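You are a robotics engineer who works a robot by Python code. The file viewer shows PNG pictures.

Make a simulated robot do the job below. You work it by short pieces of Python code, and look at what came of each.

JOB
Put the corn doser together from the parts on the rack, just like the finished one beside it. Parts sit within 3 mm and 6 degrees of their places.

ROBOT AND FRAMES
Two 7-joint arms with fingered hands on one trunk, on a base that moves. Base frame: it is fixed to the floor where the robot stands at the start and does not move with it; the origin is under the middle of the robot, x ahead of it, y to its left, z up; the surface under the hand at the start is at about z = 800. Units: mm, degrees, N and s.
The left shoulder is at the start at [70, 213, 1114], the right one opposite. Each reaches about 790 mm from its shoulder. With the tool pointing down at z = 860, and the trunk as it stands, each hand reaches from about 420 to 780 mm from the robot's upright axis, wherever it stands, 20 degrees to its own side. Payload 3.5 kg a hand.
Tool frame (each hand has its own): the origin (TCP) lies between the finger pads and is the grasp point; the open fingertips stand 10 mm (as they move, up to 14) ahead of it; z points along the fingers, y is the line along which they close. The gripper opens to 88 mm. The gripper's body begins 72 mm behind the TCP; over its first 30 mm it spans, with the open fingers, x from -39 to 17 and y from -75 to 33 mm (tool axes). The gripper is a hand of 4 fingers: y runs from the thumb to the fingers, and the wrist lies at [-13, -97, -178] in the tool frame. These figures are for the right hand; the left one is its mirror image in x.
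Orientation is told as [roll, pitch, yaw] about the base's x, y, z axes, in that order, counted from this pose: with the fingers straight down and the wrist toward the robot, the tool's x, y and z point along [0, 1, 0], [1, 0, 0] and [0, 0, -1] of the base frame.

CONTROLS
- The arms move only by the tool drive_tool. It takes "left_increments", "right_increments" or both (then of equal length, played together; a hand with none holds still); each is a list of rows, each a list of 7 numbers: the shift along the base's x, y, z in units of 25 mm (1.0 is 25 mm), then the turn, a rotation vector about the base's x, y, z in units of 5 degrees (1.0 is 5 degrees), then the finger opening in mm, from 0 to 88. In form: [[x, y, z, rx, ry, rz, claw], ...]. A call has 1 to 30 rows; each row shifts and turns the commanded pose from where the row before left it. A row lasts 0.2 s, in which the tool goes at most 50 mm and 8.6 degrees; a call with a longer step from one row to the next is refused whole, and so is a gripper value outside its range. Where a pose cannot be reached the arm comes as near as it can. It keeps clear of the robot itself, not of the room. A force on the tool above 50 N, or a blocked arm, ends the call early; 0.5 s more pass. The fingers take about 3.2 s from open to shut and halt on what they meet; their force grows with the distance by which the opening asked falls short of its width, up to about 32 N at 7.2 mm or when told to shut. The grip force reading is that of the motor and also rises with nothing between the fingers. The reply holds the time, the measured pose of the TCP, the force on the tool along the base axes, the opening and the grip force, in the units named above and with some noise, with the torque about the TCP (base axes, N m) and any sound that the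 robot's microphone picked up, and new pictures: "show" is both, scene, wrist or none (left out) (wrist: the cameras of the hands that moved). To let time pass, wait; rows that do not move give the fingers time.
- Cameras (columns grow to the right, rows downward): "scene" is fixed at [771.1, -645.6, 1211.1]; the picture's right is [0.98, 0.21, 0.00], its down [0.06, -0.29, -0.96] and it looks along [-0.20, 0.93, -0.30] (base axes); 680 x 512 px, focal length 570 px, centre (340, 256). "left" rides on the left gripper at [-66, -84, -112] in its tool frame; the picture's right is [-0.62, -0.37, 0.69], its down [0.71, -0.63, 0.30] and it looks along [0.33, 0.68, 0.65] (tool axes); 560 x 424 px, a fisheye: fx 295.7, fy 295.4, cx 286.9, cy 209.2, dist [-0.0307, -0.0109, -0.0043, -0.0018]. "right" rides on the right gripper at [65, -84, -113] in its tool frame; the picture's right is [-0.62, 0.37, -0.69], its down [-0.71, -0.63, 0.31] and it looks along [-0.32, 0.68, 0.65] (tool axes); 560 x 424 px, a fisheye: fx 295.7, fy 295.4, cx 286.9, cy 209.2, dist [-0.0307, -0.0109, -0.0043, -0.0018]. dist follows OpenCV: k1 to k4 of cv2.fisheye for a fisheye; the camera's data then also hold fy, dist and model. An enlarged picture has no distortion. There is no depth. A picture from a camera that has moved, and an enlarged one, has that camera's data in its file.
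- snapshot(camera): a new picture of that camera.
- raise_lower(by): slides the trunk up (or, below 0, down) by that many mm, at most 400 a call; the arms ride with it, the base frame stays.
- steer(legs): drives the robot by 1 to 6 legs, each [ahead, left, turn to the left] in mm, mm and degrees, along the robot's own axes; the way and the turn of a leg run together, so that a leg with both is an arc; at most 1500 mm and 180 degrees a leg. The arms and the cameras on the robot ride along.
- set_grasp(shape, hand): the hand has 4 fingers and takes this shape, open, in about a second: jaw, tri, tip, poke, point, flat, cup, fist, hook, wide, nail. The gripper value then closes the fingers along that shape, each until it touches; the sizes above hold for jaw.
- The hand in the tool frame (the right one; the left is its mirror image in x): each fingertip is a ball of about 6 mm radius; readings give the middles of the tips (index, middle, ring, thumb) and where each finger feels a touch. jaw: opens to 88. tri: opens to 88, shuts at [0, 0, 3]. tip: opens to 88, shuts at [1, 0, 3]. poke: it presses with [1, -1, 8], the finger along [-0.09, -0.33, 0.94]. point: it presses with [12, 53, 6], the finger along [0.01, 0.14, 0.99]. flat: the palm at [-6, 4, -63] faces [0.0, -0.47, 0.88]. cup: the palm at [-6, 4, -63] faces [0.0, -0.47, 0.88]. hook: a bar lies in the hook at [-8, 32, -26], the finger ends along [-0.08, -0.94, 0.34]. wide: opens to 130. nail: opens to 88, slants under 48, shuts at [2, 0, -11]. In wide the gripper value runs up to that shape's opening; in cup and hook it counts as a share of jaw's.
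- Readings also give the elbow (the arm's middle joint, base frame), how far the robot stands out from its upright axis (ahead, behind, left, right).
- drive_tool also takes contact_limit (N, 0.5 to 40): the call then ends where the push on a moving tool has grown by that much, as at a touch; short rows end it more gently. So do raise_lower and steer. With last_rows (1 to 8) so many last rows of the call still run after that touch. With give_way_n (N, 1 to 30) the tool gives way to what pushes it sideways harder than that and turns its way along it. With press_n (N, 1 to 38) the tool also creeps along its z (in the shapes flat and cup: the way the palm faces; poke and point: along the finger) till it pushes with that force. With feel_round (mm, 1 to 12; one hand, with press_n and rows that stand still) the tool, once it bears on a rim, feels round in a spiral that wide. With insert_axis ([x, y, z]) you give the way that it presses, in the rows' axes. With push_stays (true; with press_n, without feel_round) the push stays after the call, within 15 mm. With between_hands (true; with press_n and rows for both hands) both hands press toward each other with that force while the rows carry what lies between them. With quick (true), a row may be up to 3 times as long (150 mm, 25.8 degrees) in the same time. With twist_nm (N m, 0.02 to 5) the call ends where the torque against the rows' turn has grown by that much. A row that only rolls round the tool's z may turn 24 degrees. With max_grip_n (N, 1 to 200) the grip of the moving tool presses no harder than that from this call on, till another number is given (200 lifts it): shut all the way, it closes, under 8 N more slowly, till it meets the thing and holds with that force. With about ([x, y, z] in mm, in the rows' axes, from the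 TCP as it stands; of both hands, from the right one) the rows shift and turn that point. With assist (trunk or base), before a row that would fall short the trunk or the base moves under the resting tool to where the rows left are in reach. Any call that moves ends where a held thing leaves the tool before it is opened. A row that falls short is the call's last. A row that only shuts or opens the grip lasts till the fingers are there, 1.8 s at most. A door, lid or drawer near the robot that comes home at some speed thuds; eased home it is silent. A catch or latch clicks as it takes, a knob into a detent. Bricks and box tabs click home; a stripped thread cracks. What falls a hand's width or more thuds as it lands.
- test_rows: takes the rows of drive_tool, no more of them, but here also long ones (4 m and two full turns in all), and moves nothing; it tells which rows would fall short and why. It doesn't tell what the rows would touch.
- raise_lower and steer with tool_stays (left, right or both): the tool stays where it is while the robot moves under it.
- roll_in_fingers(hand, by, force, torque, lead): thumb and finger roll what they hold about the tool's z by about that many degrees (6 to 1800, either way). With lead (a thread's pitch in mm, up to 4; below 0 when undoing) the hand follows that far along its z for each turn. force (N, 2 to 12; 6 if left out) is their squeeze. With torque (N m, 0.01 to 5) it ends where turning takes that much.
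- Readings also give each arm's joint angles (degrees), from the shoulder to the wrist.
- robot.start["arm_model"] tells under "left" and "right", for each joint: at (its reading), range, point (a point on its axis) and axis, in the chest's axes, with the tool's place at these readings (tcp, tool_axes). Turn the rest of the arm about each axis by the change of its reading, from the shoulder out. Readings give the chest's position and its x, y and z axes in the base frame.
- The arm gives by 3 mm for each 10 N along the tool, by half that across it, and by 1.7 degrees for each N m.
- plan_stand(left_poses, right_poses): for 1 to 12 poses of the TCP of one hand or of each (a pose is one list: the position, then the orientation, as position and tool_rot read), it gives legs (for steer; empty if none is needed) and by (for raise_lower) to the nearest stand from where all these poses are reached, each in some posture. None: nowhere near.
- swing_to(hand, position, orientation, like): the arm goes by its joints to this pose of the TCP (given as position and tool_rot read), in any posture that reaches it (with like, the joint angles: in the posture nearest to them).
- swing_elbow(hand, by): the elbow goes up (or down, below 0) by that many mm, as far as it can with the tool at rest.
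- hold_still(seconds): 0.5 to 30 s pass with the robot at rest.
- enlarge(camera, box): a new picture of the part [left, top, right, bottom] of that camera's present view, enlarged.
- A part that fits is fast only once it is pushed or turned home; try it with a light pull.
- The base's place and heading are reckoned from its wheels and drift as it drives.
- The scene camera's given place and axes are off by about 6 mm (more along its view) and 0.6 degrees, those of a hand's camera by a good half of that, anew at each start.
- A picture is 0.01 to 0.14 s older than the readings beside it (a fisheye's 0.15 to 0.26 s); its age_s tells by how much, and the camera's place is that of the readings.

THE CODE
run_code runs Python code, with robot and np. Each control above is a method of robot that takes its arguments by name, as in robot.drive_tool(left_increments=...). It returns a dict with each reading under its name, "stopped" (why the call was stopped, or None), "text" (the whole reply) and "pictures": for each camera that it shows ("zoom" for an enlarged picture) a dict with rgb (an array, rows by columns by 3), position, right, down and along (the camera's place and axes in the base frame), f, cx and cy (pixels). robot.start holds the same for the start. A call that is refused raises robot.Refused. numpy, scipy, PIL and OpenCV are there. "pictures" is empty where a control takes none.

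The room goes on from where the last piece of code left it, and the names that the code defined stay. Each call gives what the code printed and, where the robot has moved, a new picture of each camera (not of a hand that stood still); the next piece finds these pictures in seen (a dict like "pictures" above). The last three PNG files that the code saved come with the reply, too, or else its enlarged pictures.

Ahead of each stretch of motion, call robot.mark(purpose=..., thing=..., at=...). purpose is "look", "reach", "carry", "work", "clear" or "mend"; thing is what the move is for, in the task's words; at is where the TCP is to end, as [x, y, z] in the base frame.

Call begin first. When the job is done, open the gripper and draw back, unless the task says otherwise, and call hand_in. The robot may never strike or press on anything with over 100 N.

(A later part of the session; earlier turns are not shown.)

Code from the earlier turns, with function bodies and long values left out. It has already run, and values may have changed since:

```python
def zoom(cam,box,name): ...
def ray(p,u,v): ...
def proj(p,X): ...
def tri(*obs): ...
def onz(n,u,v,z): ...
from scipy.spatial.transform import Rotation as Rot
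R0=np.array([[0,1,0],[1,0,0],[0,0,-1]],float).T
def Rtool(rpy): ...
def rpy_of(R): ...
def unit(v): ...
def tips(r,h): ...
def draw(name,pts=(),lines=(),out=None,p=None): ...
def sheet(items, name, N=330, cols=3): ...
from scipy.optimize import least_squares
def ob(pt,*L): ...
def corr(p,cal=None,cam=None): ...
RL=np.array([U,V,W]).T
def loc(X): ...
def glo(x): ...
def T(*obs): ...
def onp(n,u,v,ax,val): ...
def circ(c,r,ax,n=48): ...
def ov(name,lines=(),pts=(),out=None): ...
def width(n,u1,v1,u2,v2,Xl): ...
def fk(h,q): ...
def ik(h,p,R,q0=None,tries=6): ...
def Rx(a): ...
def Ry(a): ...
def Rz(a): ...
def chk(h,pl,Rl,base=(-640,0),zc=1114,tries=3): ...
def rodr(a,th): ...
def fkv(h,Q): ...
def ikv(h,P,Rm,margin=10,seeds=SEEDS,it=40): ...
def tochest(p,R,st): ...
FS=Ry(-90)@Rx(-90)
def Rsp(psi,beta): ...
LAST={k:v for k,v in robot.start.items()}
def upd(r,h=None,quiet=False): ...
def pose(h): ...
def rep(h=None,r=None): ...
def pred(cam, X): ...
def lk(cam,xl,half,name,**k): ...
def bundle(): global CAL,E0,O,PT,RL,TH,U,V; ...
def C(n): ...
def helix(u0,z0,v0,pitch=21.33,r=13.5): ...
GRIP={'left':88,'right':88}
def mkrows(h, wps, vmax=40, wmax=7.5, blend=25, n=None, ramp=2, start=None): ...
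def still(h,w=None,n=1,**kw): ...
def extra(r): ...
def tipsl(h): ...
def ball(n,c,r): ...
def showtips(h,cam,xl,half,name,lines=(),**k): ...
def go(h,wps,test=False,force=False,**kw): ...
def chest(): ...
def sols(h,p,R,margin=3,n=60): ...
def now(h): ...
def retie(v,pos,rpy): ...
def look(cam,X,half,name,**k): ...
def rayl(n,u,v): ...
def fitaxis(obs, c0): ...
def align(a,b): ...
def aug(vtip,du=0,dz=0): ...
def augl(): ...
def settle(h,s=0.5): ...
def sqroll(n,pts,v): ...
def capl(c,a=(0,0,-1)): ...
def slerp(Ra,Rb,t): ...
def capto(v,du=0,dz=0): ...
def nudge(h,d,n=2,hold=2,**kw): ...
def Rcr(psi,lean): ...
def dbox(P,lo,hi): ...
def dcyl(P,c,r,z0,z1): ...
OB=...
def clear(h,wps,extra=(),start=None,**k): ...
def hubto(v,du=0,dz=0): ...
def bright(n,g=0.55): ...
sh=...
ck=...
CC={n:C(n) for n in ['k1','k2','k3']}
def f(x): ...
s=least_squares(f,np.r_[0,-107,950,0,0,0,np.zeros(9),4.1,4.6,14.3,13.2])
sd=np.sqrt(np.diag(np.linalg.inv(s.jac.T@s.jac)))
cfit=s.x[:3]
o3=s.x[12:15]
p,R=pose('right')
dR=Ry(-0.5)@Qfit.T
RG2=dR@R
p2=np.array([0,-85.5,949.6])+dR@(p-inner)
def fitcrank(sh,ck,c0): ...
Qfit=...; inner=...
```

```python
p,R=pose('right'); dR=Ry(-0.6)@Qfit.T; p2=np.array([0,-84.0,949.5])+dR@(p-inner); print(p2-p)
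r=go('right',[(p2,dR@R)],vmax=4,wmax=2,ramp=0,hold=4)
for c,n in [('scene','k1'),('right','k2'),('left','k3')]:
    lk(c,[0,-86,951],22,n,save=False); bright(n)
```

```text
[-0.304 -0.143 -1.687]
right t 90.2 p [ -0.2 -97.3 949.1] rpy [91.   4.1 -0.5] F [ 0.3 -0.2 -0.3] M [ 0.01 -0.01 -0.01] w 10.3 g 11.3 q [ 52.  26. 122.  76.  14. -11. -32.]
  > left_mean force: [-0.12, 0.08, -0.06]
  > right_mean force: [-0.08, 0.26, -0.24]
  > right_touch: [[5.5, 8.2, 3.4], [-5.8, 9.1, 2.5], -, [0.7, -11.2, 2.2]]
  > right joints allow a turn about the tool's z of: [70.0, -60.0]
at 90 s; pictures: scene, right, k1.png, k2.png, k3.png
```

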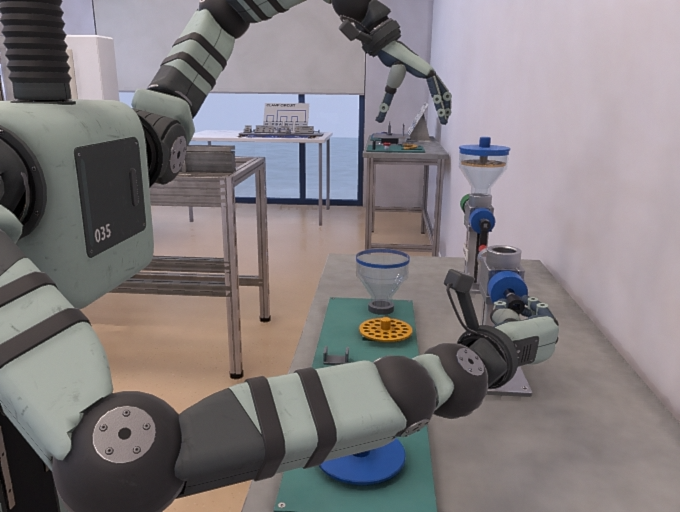

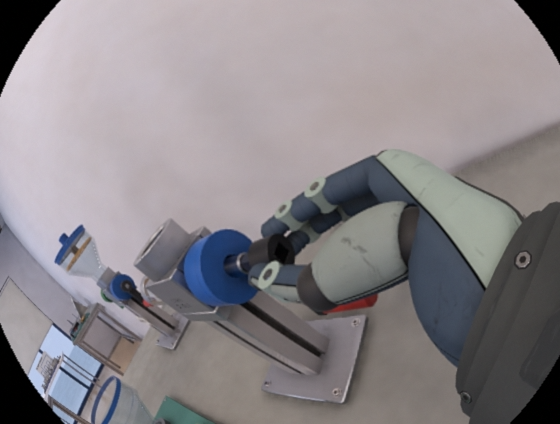

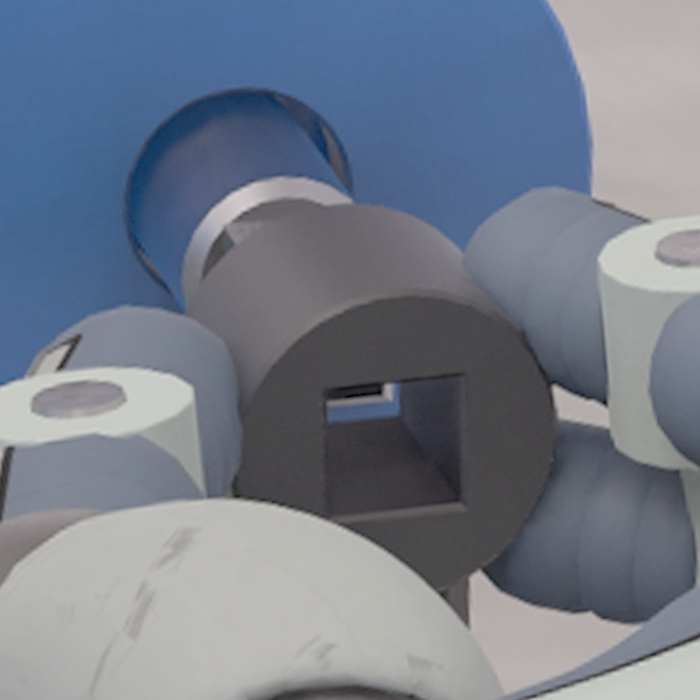

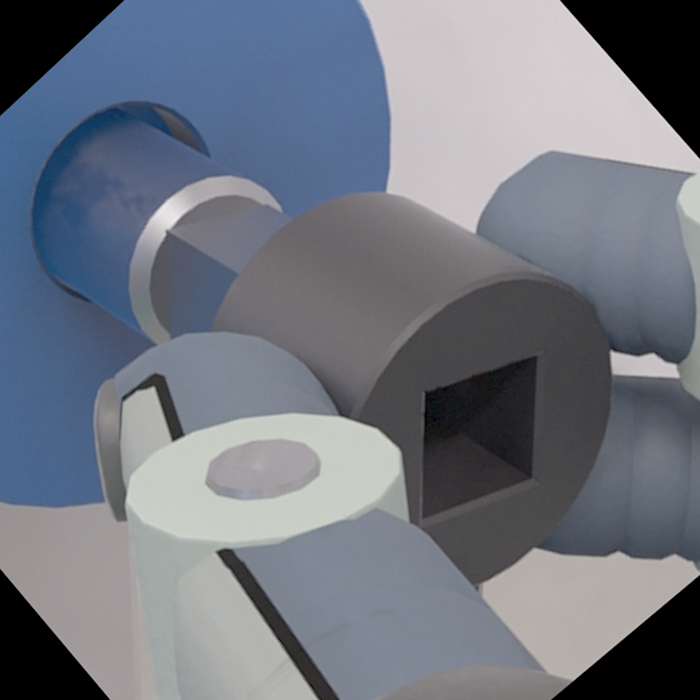

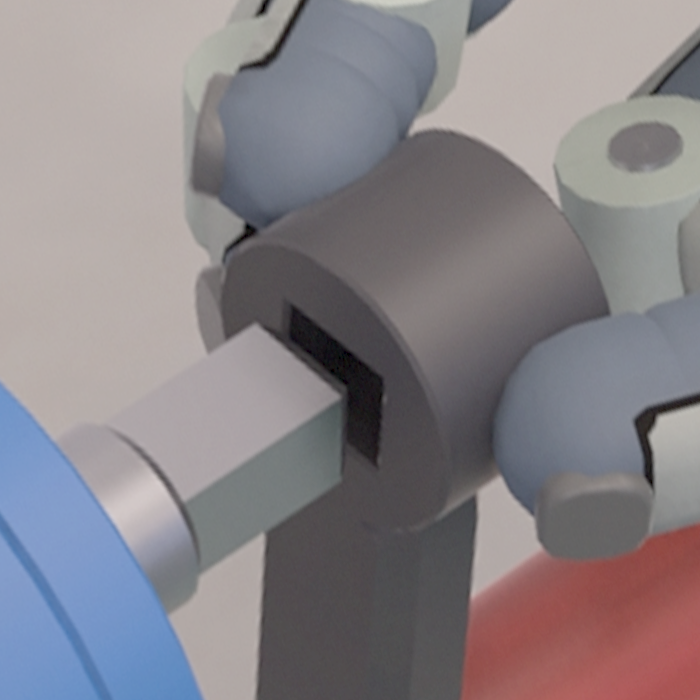

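```python
inner,Qfit=fitcrank([('k2',167,231,-1,1,0),('k3',339,400,-1,1,1),('k3',259,324,1,1,1),('k3',187,504,-1,1,0),('k3',342,481,-1,-1,1)],
 [('k1',323,388,-1,1,0),('k1',466,372,1,1,0),('k1',467,510,1,-1,0),('k2',422,392,-1,1,0),('k2',543,351,1,1,0),('k2',539,484,1,-1,0),('k2',419,529,-1,-1,0),('k3',284,298,1,1,1),('k3',384,376,-1,1,1),('k3',379,471,-1,-1,1)],[0,-99,951])
d=np.array([0,0,949.5])-inner; d[1]=0; print(d)
if np.abs(d).max()<1.0:
    robot.mark(purpose='work',thing='crank',at=glo([0,-81,949.5]).round().tolist())
    p,R=pose('right')
    r=go('right',[(p+0.5*d+[0,2,0],),(p+0.5*d+[0,23,0],)],vmax=2.5,ramp=0,blend=0,contact_limit=8)
    settle('right')
    for c,n in [('scene','k1'),('right','k2'),('left','k3')]:
        lk(c,[0,-78,946],30,n,save=False); bright(n)
```

```text
8.727713770393603 [  0.005 -98.192 948.947   1.005  -1.216   0.031   0.267  -1.474  -1.321  -0.323   0.412  -0.485] [0.088 0.157 0.092 0.794 0.511 0.649 0.41  0.588 0.333 0.487 0.427 0.735] inner [ -0.005 -84.094 949.194]
[0.005 0.    0.306]
right t 93.0 p [ -0.3 -80.7 949.6] rpy [91.   4.2 -0.8] F [-0.9 -4.  -0.9] M [ 0.03 -0.    0.01] w 12.3 g 10.8 q [ 53.  24. 121.  76.  12.  -9. -32.]
STOPPED stopped in row 10 (right hand): the force on the tool changed by as much as was asked; the commanded pose now lies on the row's line, as far along as the tool got
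  > right_touch: [[4.9, 7.4, 3.7], [-6.0, 7.6, 3.1], -, [-0.8, -12.2, 1.8]]
  > right joints allow a turn about the tool's z of: [70.0, -60.0]
  > heard: snap
  > stopped in row 10 (right hand): the force on the tool changed by as much as was asked; the commanded pose now lies on the row's line, as far along as the tool got
right t 93.5 p [ -0.5 -80.7 949.5] rpy [91.1  4.3 -0.8] F [ 1.7 -3.5 -1.1] M [-0.   -0.02  0.01] w 12.3 g 10.7 q [ 53.  24. 121.  76.  12.  -9. -32.]
  > left_mean force: [-0.15, 0.06, -0.11]
  > right_mean force: [0.46, -3.68, -0.01]
  > right_touch: [[5.0, 7.5, 3.8], [-5.6, 7.7, 2.4], -, [-0.7, -11.5, 2.0]]
at 94 s; pictures: scene, right, k1.png, k2.png, k3.png
```

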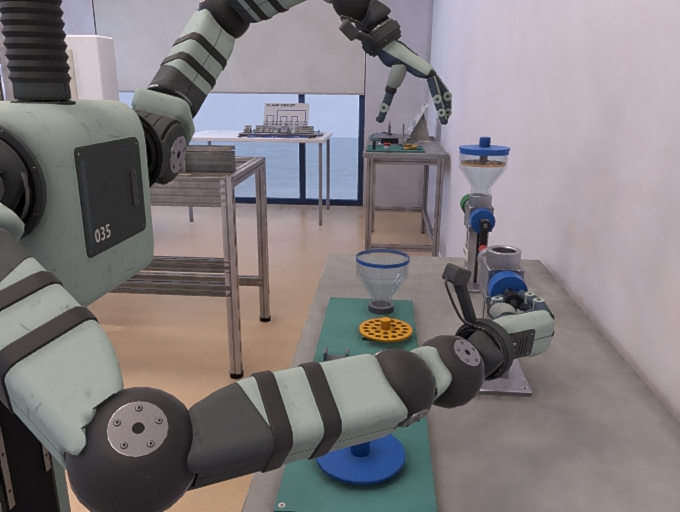

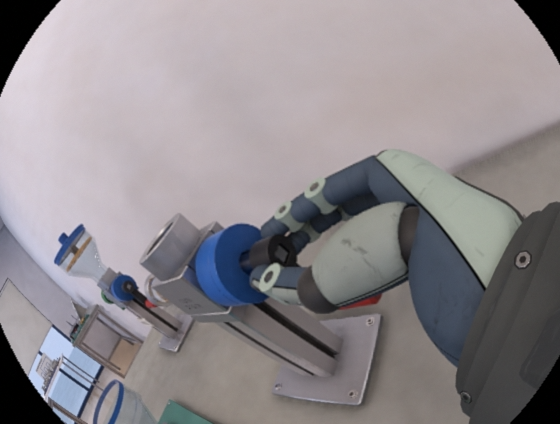

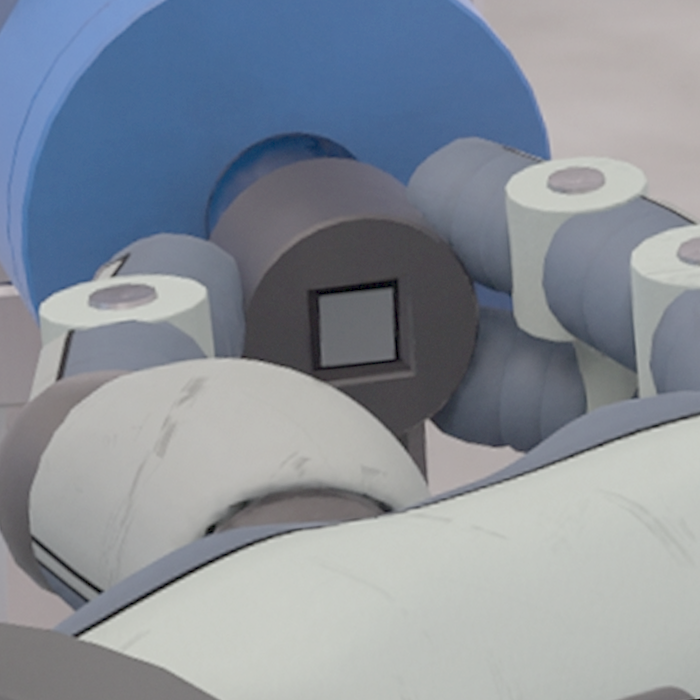

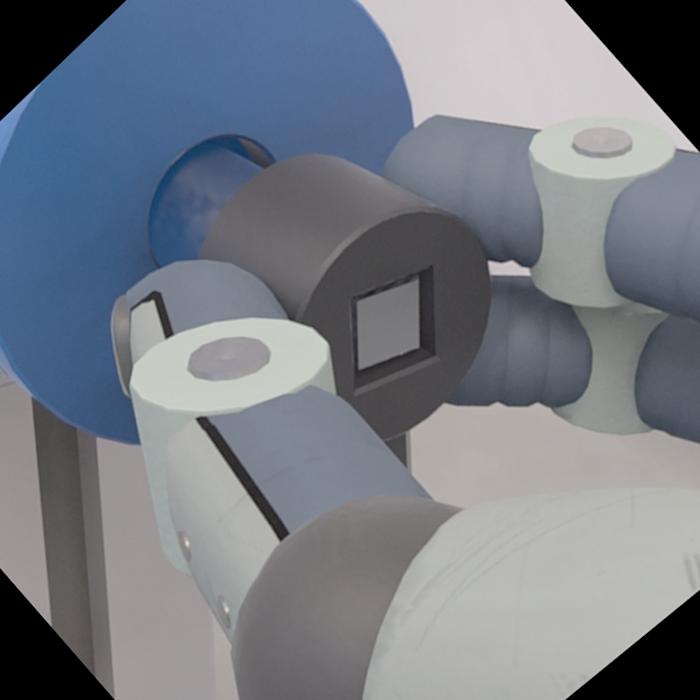

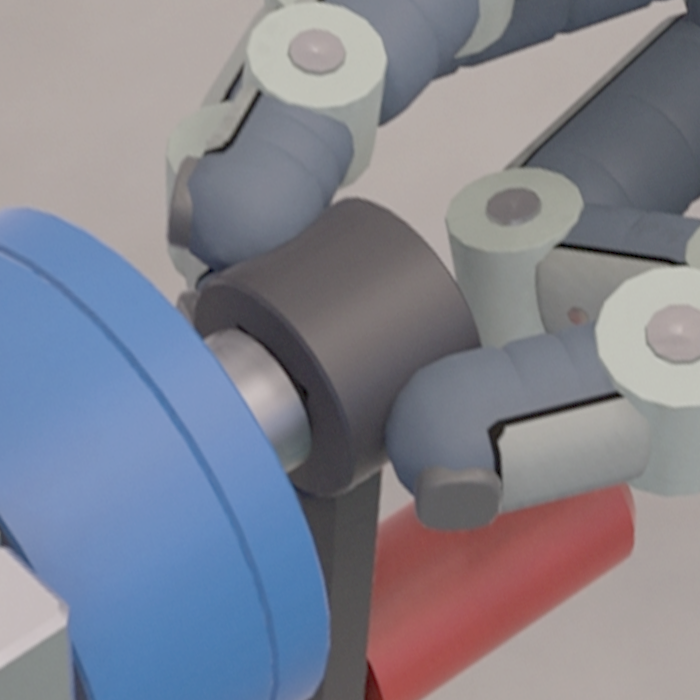

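```python
r=nudge('right',[0,-10,0],n=6,hold=2,contact_limit=7.5)
for c,n in [('scene','k1'),('left','k3')]:
    lk(c,[0,-78,946],30,n,save=False); bright(n)
lk('left',[-160,160,850],120,'g5')
```

```text
right t 95.3 p [ -1.4 -82.4 949.2] rpy [91.1  4.  -0.5] F [1.8 6.7 1.4] M [ 0.03 -0.   -0.05] w 11.3 g 10.6 q [ 53.  25. 121.  76.  12. -10. -32.]
  > left_mean force: [-0.05, -0.12, 0.25]
  > right_mean force: [1.38, 6.31, 1.34]
  > right_touch: [[5.1, 7.9, 5.0], [-5.5, 9.0, 3.5], -, [-0.3, -11.4, 2.3]]
  > right joints allow a turn about the tool's z of: [70.0, -60.0]
at 95 s; pictures: scene, k1.png, k3.png, g5.png
```

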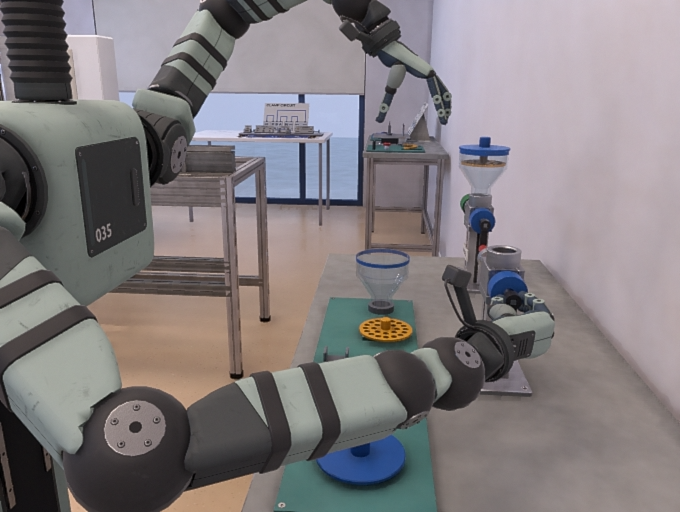

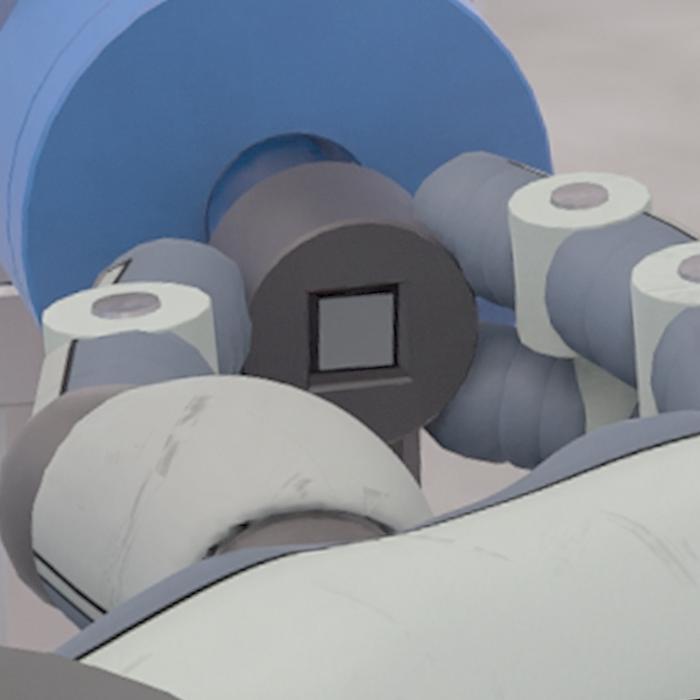

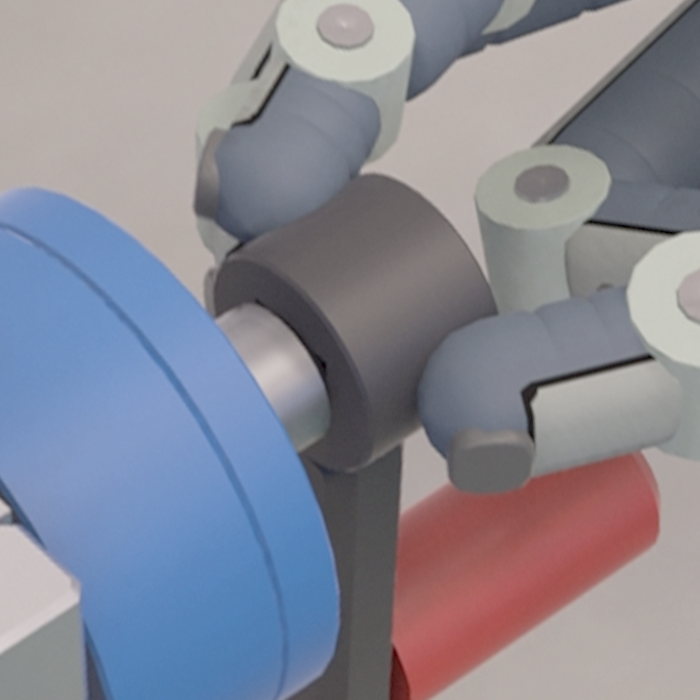

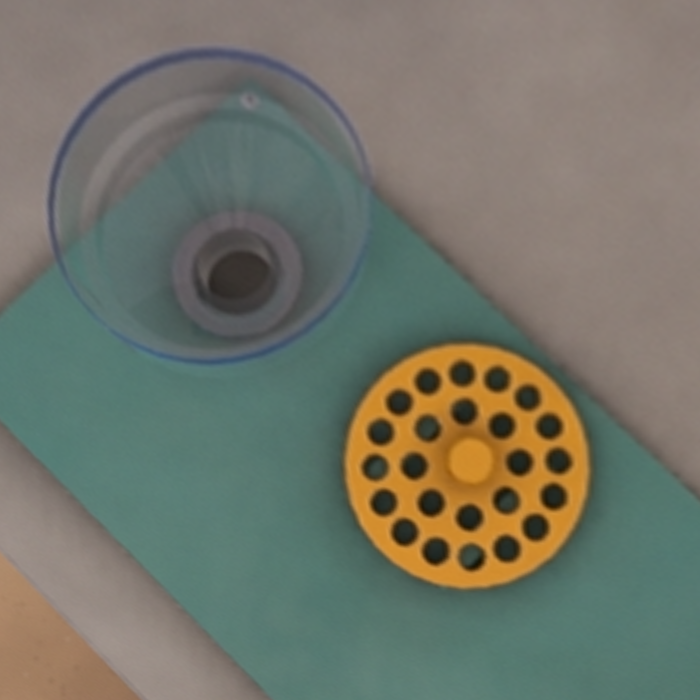

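```python
def tlong(h,wps):
    p,R=pose(h); rows=[]
    for a in wps:
        p2=np.array(a[0],float); R2=a[1] if len(a)>1 and a[1] is not None else R
        rows.append(list((p2-p)@RL.T/25)+list(np.degrees(Rot.from_matrix(R2@R.T).as_rotvec())@RL.T/5)+[40]); p,R=p2,R2
    t=robot.test_rows(**{h+'_increments':rows})['text'].split('\n')[0]; print(t[:260]); return t.startswith('every')
p,R=pose('right')
for y0 in [20,45]:
  for y in [0,15,30,45]:
    for lean in [0,10]:
        print(y0,y,lean,end=' ')
        Rl=Rz(y0)@R0@Ry(lean); Rp=Rz(y)@R0@Ry(lean)
        tlong('right',[(p+[0,-55,5],),([-184,-223,900],Rl),([-184,-223,832],),([-170,-200,1000],),([-60,-80,1125],Rp),([0,0,1125],),([0,0,1100],)])
```

```text
20 0 0 right hand would fall short: row 6, 7 (row 6: the arm would meet the robot's body; short by 69.0 mm and 0.0 degrees; the last pose is in reach with the trunk moved by 100.0 mm; with assist the robot looks for a place from which the rows are in reach)
20 0 10 right hand would fall short: row 6, 7 (row 6: the arm would meet the robot's body; short by 32.0 mm and 0.0 degrees; the last pose is in reach with the trunk moved by 100.0 mm; with assist the robot looks for a place from which the rows are in reach)
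20 15 0 right hand would fall short: row 6, 7 (row 6: the arm would meet the robot's body; short by 43.0 mm and 0.0 degrees; the last pose is in reach with the trunk moved by 150.0 mm; with assist the robot looks for a place from which the rows are in reach)
20 15 10 right hand would fall short: row 6, 7 (row 6: the arm would meet the robot's body; short by 22.0 mm and 0.0 degrees; the last pose is in reach with the trunk moved by 100.0 mm; with assist the robot looks for a place from which the rows are in reach)
20 30 0 right hand would fall short: row 6, 7 (row 6: the arm would meet the robot's body; short by 33.0 mm and 0.0 degrees; the last pose is in reach with the trunk moved by 150.0 mm; with assist the robot looks for a place from which the rows are in reach)
20 30 10 every row is in reach
20 45 0 right hand would fall short: row 6 (row 6: the arm would meet the robot's body; short by 7.0 mm and 0.0 degrees; another posture of the arm reaches the last pose; with assist the robot looks for a place from which the rows are in reach)
20 45 10 right hand would fall short: row 6 (row 6: the arm is stretched; short by 8.0 mm and 0.0 degrees; another posture of the arm reaches the last pose; with assist the robot looks for a place from which the rows are in reach)
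45 0 0 right hand would fall short: row 6, 7 (row 6: the arm would meet the robot's body; short by 69.0 mm and 0.0 degrees; the last pose is in reach with the trunk moved by 100.0 mm; with assist the robot looks for a place from which the rows are in reach)
45 0 10 right hand would fall short: row 6, 7 (row 6: the arm would meet the robot's body; short by 33.0 mm and 0.0 degrees; the last pose is in reach with the trunk moved by 100.0 mm; with assist the robot looks for a place from which the rows are in reach)
45 15 0 right hand would fall short: row 6, 7 (row 6: the arm would meet the robot's body; short by 45.0 mm and 0.0 degrees; the last pose is in reach with the trunk moved by 150.0 mm; with assist the robot looks for a place from which the rows are in reach)
45 15 10 right hand would fall short: row 6, 7 (row 6: the arm would meet the robot's body; short by 23.0 mm and 0.0 degrees; the last pose is in reach with the trunk moved by 100.0 mm; with assist the robot looks for a place from which the rows are in reach)
45 30 0 right hand would fall short: row 6, 7 (row 6: the arm would meet the robot's body; short by 22.0 mm and 0.0 degrees; the last pose is in reach with the trunk moved by 150.0 mm; with assist the robot looks for a place from which the rows are in reach)
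45 30 10 every row is in reach
45 45 0 right hand would fall short: row 6 (row 6: the arm would meet the robot's body; short by 7.0 mm and 0.0 degrees; another posture of the arm reaches the last pose; with assist the robot looks for a place from which the rows are in reach)
45 45 10 right hand would fall short: row 6 (row 6: the arm is stretched; short by 9.0 mm and 0.0 degrees; another posture of the arm reaches the last pose; with assist the robot looks for a place from which the rows are in reach)
at 95 s; pictures: scene
```

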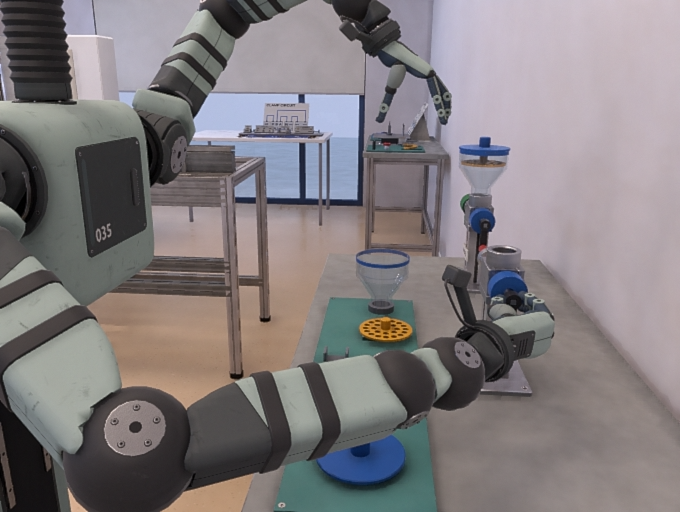

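```python
for y in [-15,-30,-45]:
    Rp=Rz(y)@R0; print('hopper+sieve+lid',y,end=' ')
    tlong('left',[([-165,215,905],Rz(-10)@R0),([-165,215,1000],),([-60,80,1110],Rp),([0,0,1110],),([0,0,1075],),([0,0,1120],),([-160,105,1000],Rz(-15)@R0),([-160,105,832],),([-160,105,1000],),([-100,70,1120],),([0,0,1125],Rp),([0,0,1070],),([0,0,1120],),([-150,-150,1100],Rz(-55)@R0),([-184,-223,832],),([-150,-150,1110],),([0,0,1125],Rp)])
for psi,b in [(50,0),(55,0),(60,0),(50,-8),(55,-8),(60,-8),(65,-8),(70,-8)]:
    Rs=Rsp(psi,b); Rf=FS@Rs; print('spout',psi,b,end=' ')
    tlong('left',[([0,0,1120],Rz(-30)@R0),([-130,0,1110],Rz(0)@R0),([-150,-81,890],Rs),([-150,-81,842],),([-150,-70,890],),([-130,100,950],slerp(Rs,Rf,0.6)),([-10,160,950],Rf),([0,145,950],),([0,116,950],)])
p,R=pose('right')
for y,lean,pit in [(30,5,5),(35,5,5),(35,8,6),(40,5,6),(35,0,8)]:
    print('right lid',y,lean,pit,end=' ')
    Rl=Rz(30)@Ry(-pit)@R0@Ry(lean); Rp=Rz(y)@Ry(-pit)@R0@Ry(lean)
    tlong('right',[(p+[0,-55,5],),([-184,-223,900],Rl),([-184,-223,832],),([-170,-200,1000],),([-60,-80,1125],Rp),([0,0,1125],),([0,0,1100],)])
```

```text
hopper+sieve+lid -15 left hand would fall short: row 15, 16 (row 15: the arm would meet the other arm; short by 120.0 mm and 0.0 degrees; another posture of the arm reaches the last pose; with assist the robot looks for a place from which the rows are in reach)
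hopper+sieve+lid -30 left hand would fall short: row 15, 16 (row 15: the arm would meet the other arm; short by 120.0 mm and 0.0 degrees; another posture of the arm reaches the last pose; with assist the robot looks for a place from which the rows are in reach)
hopper+sieve+lid -45 left hand would fall short: row 15, 16 (row 15: the arm would meet the other arm; short by 125.0 mm and 0.0 degrees; another posture of the arm reaches the last pose; with assist the robot looks for a place from which the rows are in reach)
spout 50 0 every row is in reach
spout 55 0 every row is in reach
spout 60 0 every row is in reach
spout 50 -8 every row is in reach
spout 55 -8 every row is in reach
spout 60 -8 every row is in reach
spout 65 -8 every row is in reach
spout 70 -8 every row is in reach
right lid 30 5 5 every row is in reach
right lid 35 5 5 every row is in reach
right lid 35 8 6 every row is in reach
right lid 40 5 6 every row is in reach
right lid 35 0 8 every row is in reach
at 95 s; pictures: scene
```

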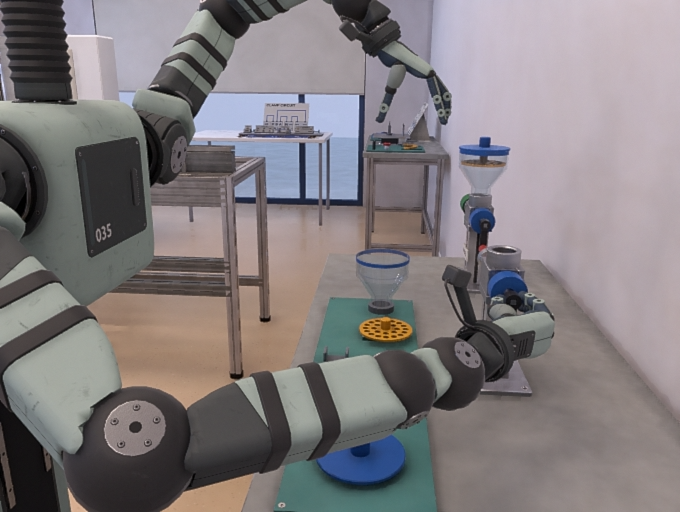

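```python
RLID=Rz(32)@Ry(-8)@R0@Ry(2)
robot.mark(purpose='clear',thing='crank',at=glo([0,-140,955]).round().tolist())
GRIP['right']=33
r=nudge('right',[0.5,4.5,0.5],n=1,hold=1)
OB['crank']=lambda P:np.minimum(dbox(P,[-11,-83,893],[11,-68,961]),dbox(P,[-8,-111,893],[8,-68,910]))
p,R=pose('right')
wp=[(p+[-2,-60,6],None,34),([-150,-215,940],slerp(R,RLID,0.75),34),([-184.6,-223.6,900],RLID),([-184.6,-223.6,865],)]
o=clear('right',wp)
robot.mark(purpose='reach',thing='lid',at=glo([-184.6,-223.6,865]).round().tolist())
go('right',wp)
robot.mark(purpose='reach',thing='hopper',at=glo([-165.5,215.2,900]).round().tolist())
r=upd(robot.set_grasp(shape='wide',hand='left'),'left'); print(LAST['left_fingertips']); GRIP['left']=130
lk('scene',[0,-85,930],55,'g1')
p,R=pose('left'); showtips('left','scene',p+[0,0,25],95,'g2')
lk('right',[0,-70,935],70,'g3')
```

```text
right t 96.3 p [ -0.8 -83.2 950. ] rpy [91.2  4.1 -0.7] F [-1.3 -0.4 -0.2] M [-0.01 -0.02 -0.02] w 24.2 g 0.1 q [ 53.  25. 120.  76.  12. -10. -32.]
  > right joints allow a turn about the tool's z of: [70.0, -60.0]
17 clearance (mm,row,sphere) {'table': (42, 16, 2), 'column': (56, 0, 2), 'barrel': (31, 0, 2), 'shaft': (10, 0, 1), 'lid': (13, 16, 2), 'crank': (5, 0, 1)}
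right t 100.2 p [-183.7 -223.3  864.5] rpy [ 2.6 -7.9 32.2] F [-0.3  0.2 -0.3] M [0.02 0.01 0.  ] w 34.1 g 0.0 q [ 75.  55. 102. 128.  53.  29. -66.]
  > right joints allow a turn about the tool's z of: [20.0, -100.0]
left t 101.1 p [-125.9  166.2 1156.7] rpy [-0.1  0.1 -3.8] F [ 0.4 -0.1  0.3] M [-0.01 -0.01  0.01] w 128.4 g 0.0 q [167.  44.  41. 102.  66. -23. -39.]
[[-4.2, 69.0, -11.4], [9.2, 68.0, -10.2], [23.2, 69.0, -13.2], [0.4, -70.0, -11.1]]
at 101 s; pictures: scene, right, left, g1.png, g2.png, g3.png
```

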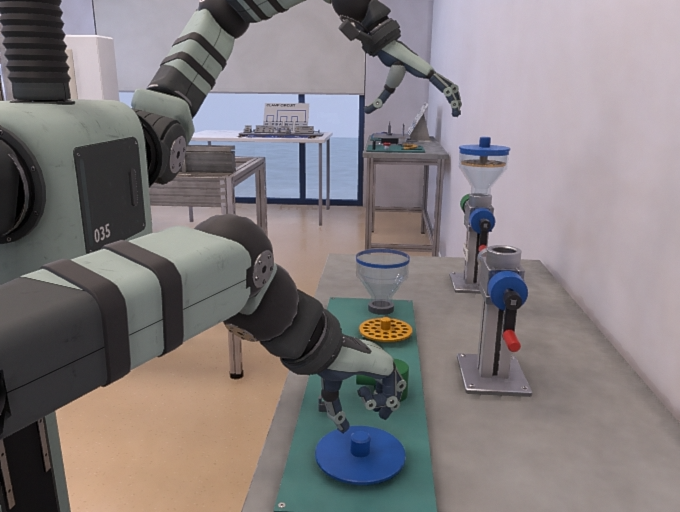

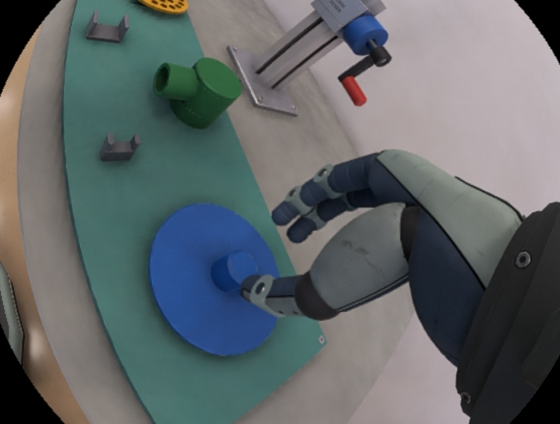

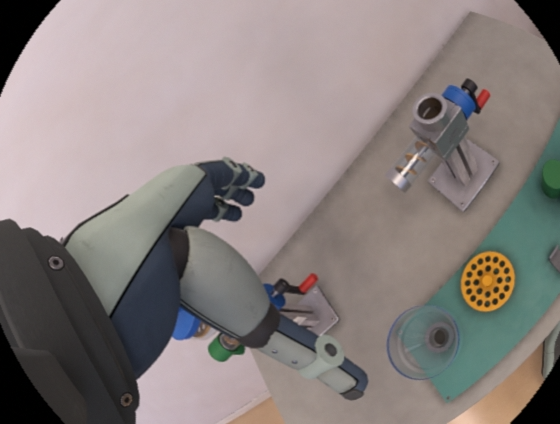

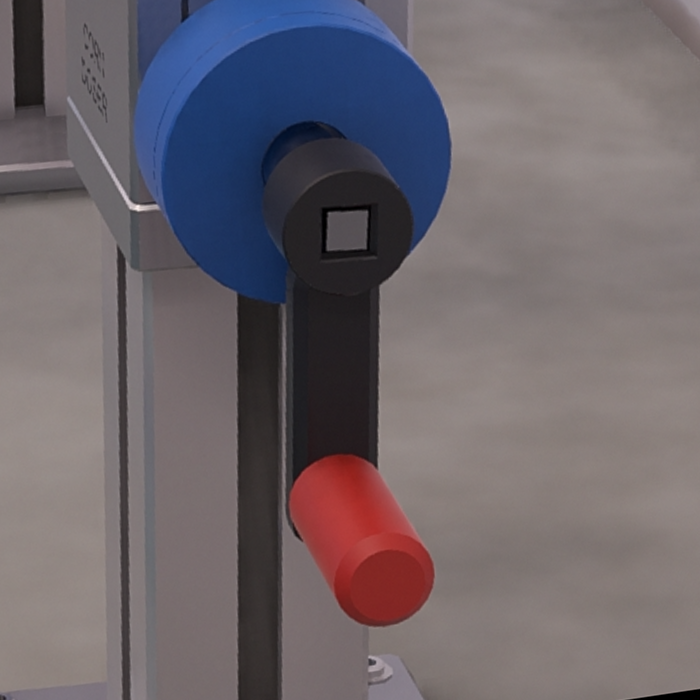

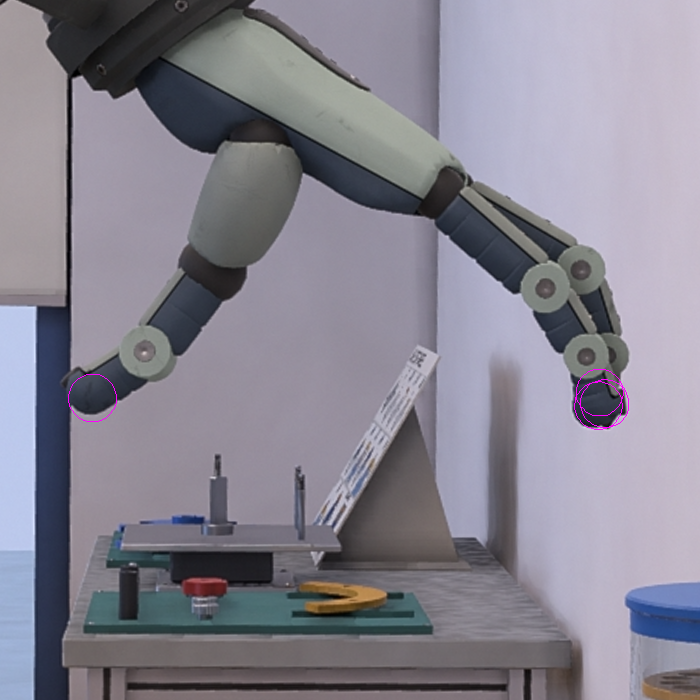

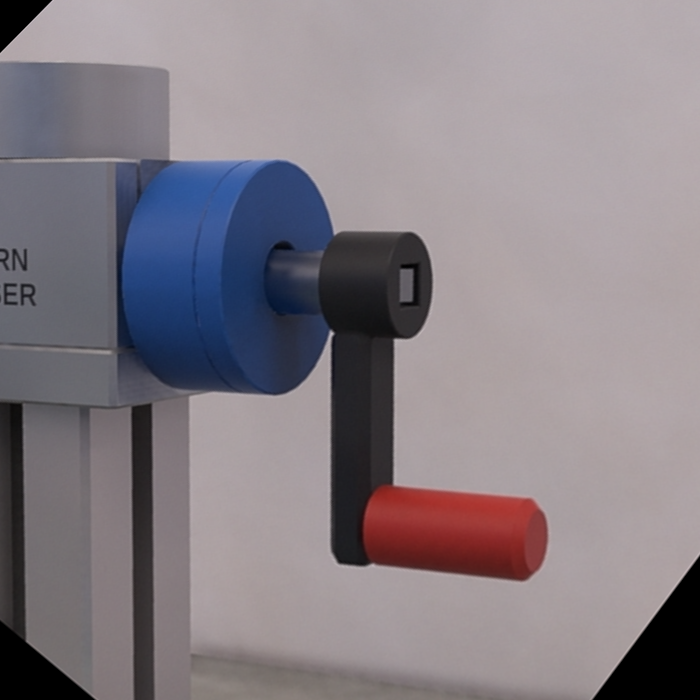

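```python
print('crank end',T(('g1',388,586),('g3',535,539)),'hub face',T(('g1',349,233),('g3',410,285)))
RH=Rz(-12)@R0; hopc=np.array([-165.6,215.3,911.3]); ph=hopc-RH@[3,3,-10]
robot.mark(purpose='reach',thing='hopper',at=glo(ph).round().tolist())
r=go('left',[(ph+[0,0,80],RH,116),(ph+[0,0,22],)],hold=3)
print(LAST['left_fingertips'])
L=[circ(hopc,48.4,2),circ(hopc-[0,0,7],48.4,2)]
showtips('left','scene',hopc+[0,0,10],80,'g1',L)
showtips('left','left',hopc+[0,0,0],75,'g2',L)
```

```text
crank end (array([   0.3, -109.5,  900.4]), [0.2, 0.2]) hub face (array([  0.3, -82.7, 948.7]), [0.1, 0.1])
left t 104.3 p [-169.2  213.8  925.6] rpy [ -0.3   0.2 -11.9] F [-0.7 -0.2 -0.8] M [ 0.03 -0.    0.  ] w 115.7 g 0.0 q [151.  82.  37. 127.  61.  10. -57.]
  > left_mean force: [0.16, -0.12, -0.04]
  > right_mean force: [0.18, -0.04, 0.12]
  > left joints allow a turn about the tool's z of: [200.0, -250.0]
[[-5.0, 63.3, -6.1], [8.7, 63.5, -4.6], [22.8, 65.5, -8.4], [-0.2, -64.0, -6.8]]
at 104 s; pictures: scene, left, g1.png, g2.png
```

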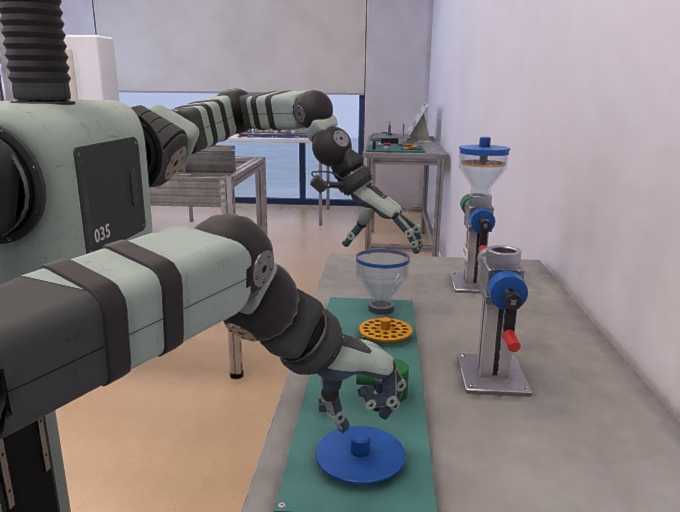

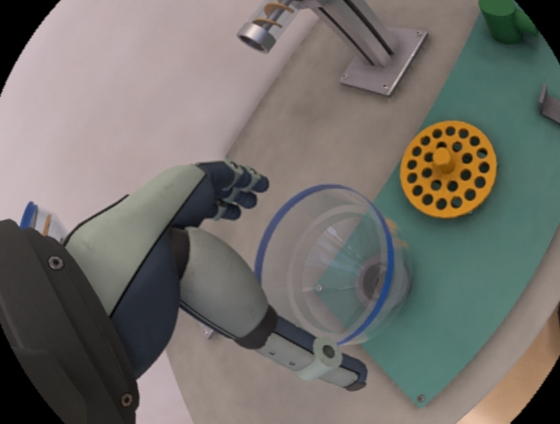

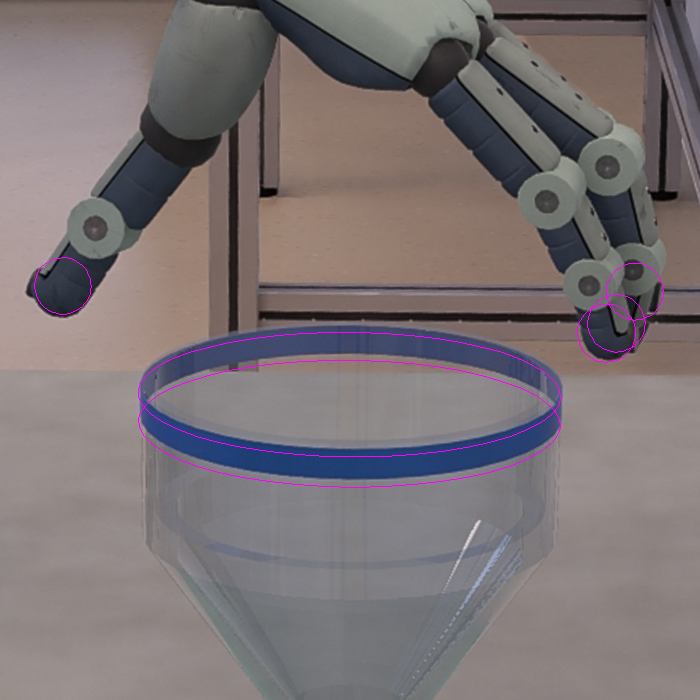

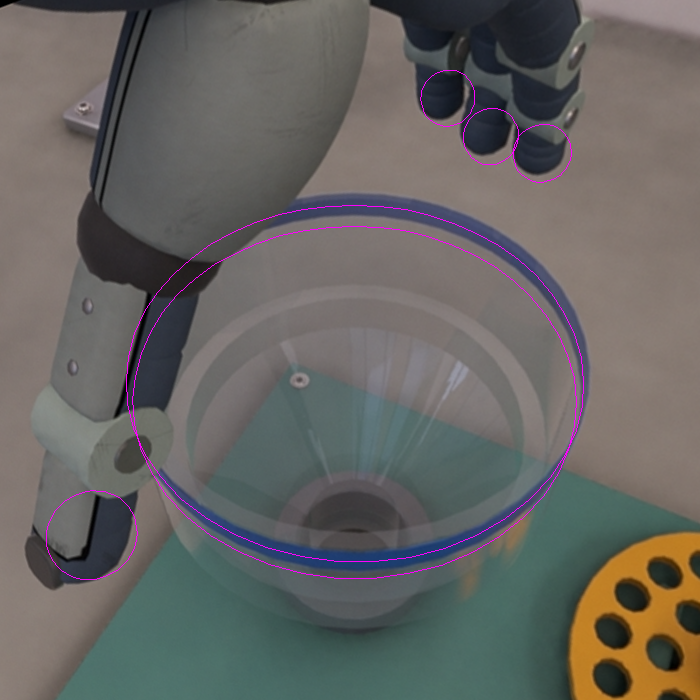

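```python
hopc=np.array([-165.2,215.0,913.3]); ph=hopc-RH@[3,3,-10]
r=go('left',[(ph+[0,0,1],RH,114)],vmax=10,ramp=1,hold=1)
r=still('left',80,n=3,max_grip_n=10)
settle('left')
print(LAST['left_fingertips'])
L=[circ(hopc,48.4,2),circ(hopc-[0,0,7],48.4,2)]
showtips('left','scene',hopc+[0,0,-25],85,'g1',L)
showtips('left','left',hopc+[0,0,0],75,'g2',L)
```

```text
left t 105.6 p [-170.2  212.3  903.3] rpy [  0.3  -0.1 -12. ] F [-0.6  1.2  0.3] M [ 0.02  0.02 -0.01] w 118.3 g 0.2 q [148.  82.  35. 127.  57.  14. -59.]
  > left joints allow a turn about the tool's z of: [190.0, -250.0]
left t 107.3 p [-166.7  211.1  907.6] rpy [  0.4  -0.7 -11.9] F [ 2.8 -1.4  7.9] M [-0.07 -0.15  0.  ] w 92.5 g 9.1 q [148.  82.  35. 127.  57.  14. -58.]
  > left_mean force: [2.22, -0.35, 3.62]
  > left_touch: [[-4.9, 45.5, -6.7], [8.7, 45.8, 2.4], [22.4, 43.8, 1.2], [0.3, -49.1, -5.4]]
  > right_mean force: [0.16, -0.21, 0.07]
  > left joints allow a turn about the tool's z of: [190.0, -250.0]
left t 107.8 p [-166.8  211.3  907.7] rpy [  0.4  -0.7 -11.9] F [ 3.  -0.8  8.3] M [-0.02 -0.14 -0.01] w 91.8 g 10.4 q [148.  82.  35. 127.  57.  14. -58.]
  > left_mean force: [3.35, -0.7, 7.66]
  > left_touch: [[-5.9, 44.9, -6.8], [8.5, 47.2, 3.4], [22.1, 44.1, 1.6], [-0.2, -49.2, -6.3]]
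  > right_mean force: [-0.03, -0.01, -0.1]
[[-6.1, 52.6, 0.6], [9.0, 51.4, 3.6], [22.7, 47.2, 1.4], [0.4, -54.4, -1.5]]
at 108 s; pictures: scene, left, g1.png, g2.png
```

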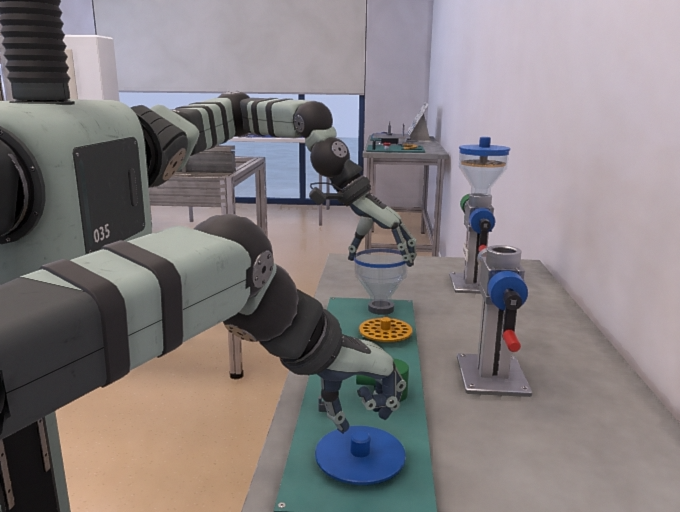

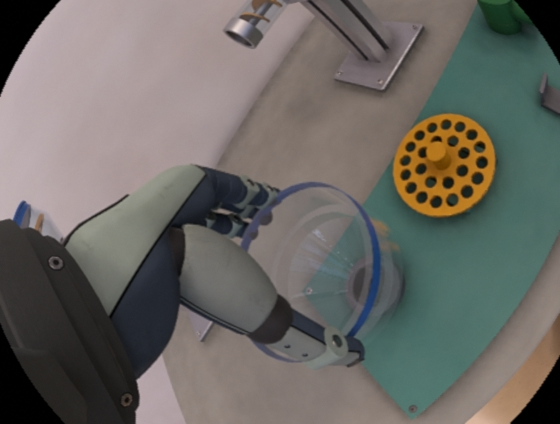

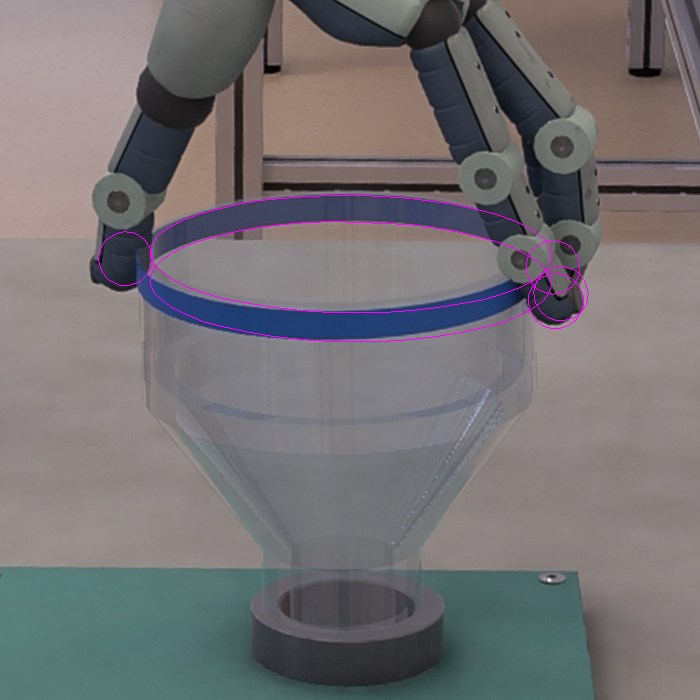

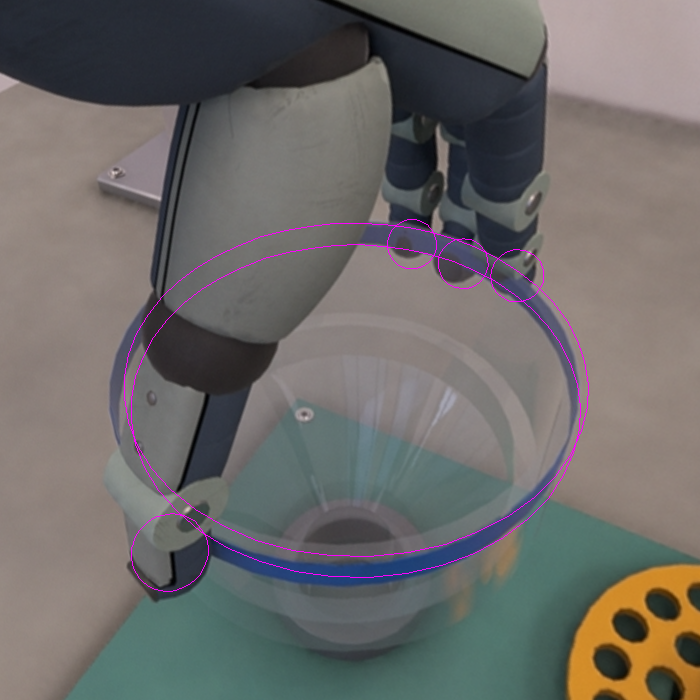

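```python
robot.mark(purpose='carry',thing='hopper',at=glo([0,0,1080]).round().tolist())
p,R=pose('left')
r=go('left',[(p+[3,0,12],),(p+[3,0,32],)],vmax=7,blend=3,ramp=1,hold=3)
print(LAST['left_fingertips'])
p,R=pose('left')
lk('scene',p+[0,0,-42],75,'g1'); lk('left',p+[0,0,-15],75,'g2')
```

```text
left t 109.7 p [-167.1  211.5  936.4] rpy [  0.4  -0.1 -12. ] F [-0.1  1.1 -1.2] M [-0.02 -0.01 -0.02] w 90.5 g 9.6 q [152.  80.  37. 127.  62.   9. -56.]
  > left_mean force: [0.08, 0.0, -1.15]
  > left_touch: [[-4.3, 44.7, -7.0], [7.6, 45.6, 2.5], [21.7, 44.2, 1.0], [0.5, -49.2, -4.7]]
  > right_mean force: [-0.41, -0.13, -0.16]
  > left joints allow a turn about the tool's z of: [200.0, -250.0]
[[-4.4, 51.7, 0.7], [9.0, 50.4, 3.1], [22.7, 47.2, 1.4], [-0.1, -54.4, 0.1]]
at 110 s; pictures: scene, left, g1.png, g2.png
```

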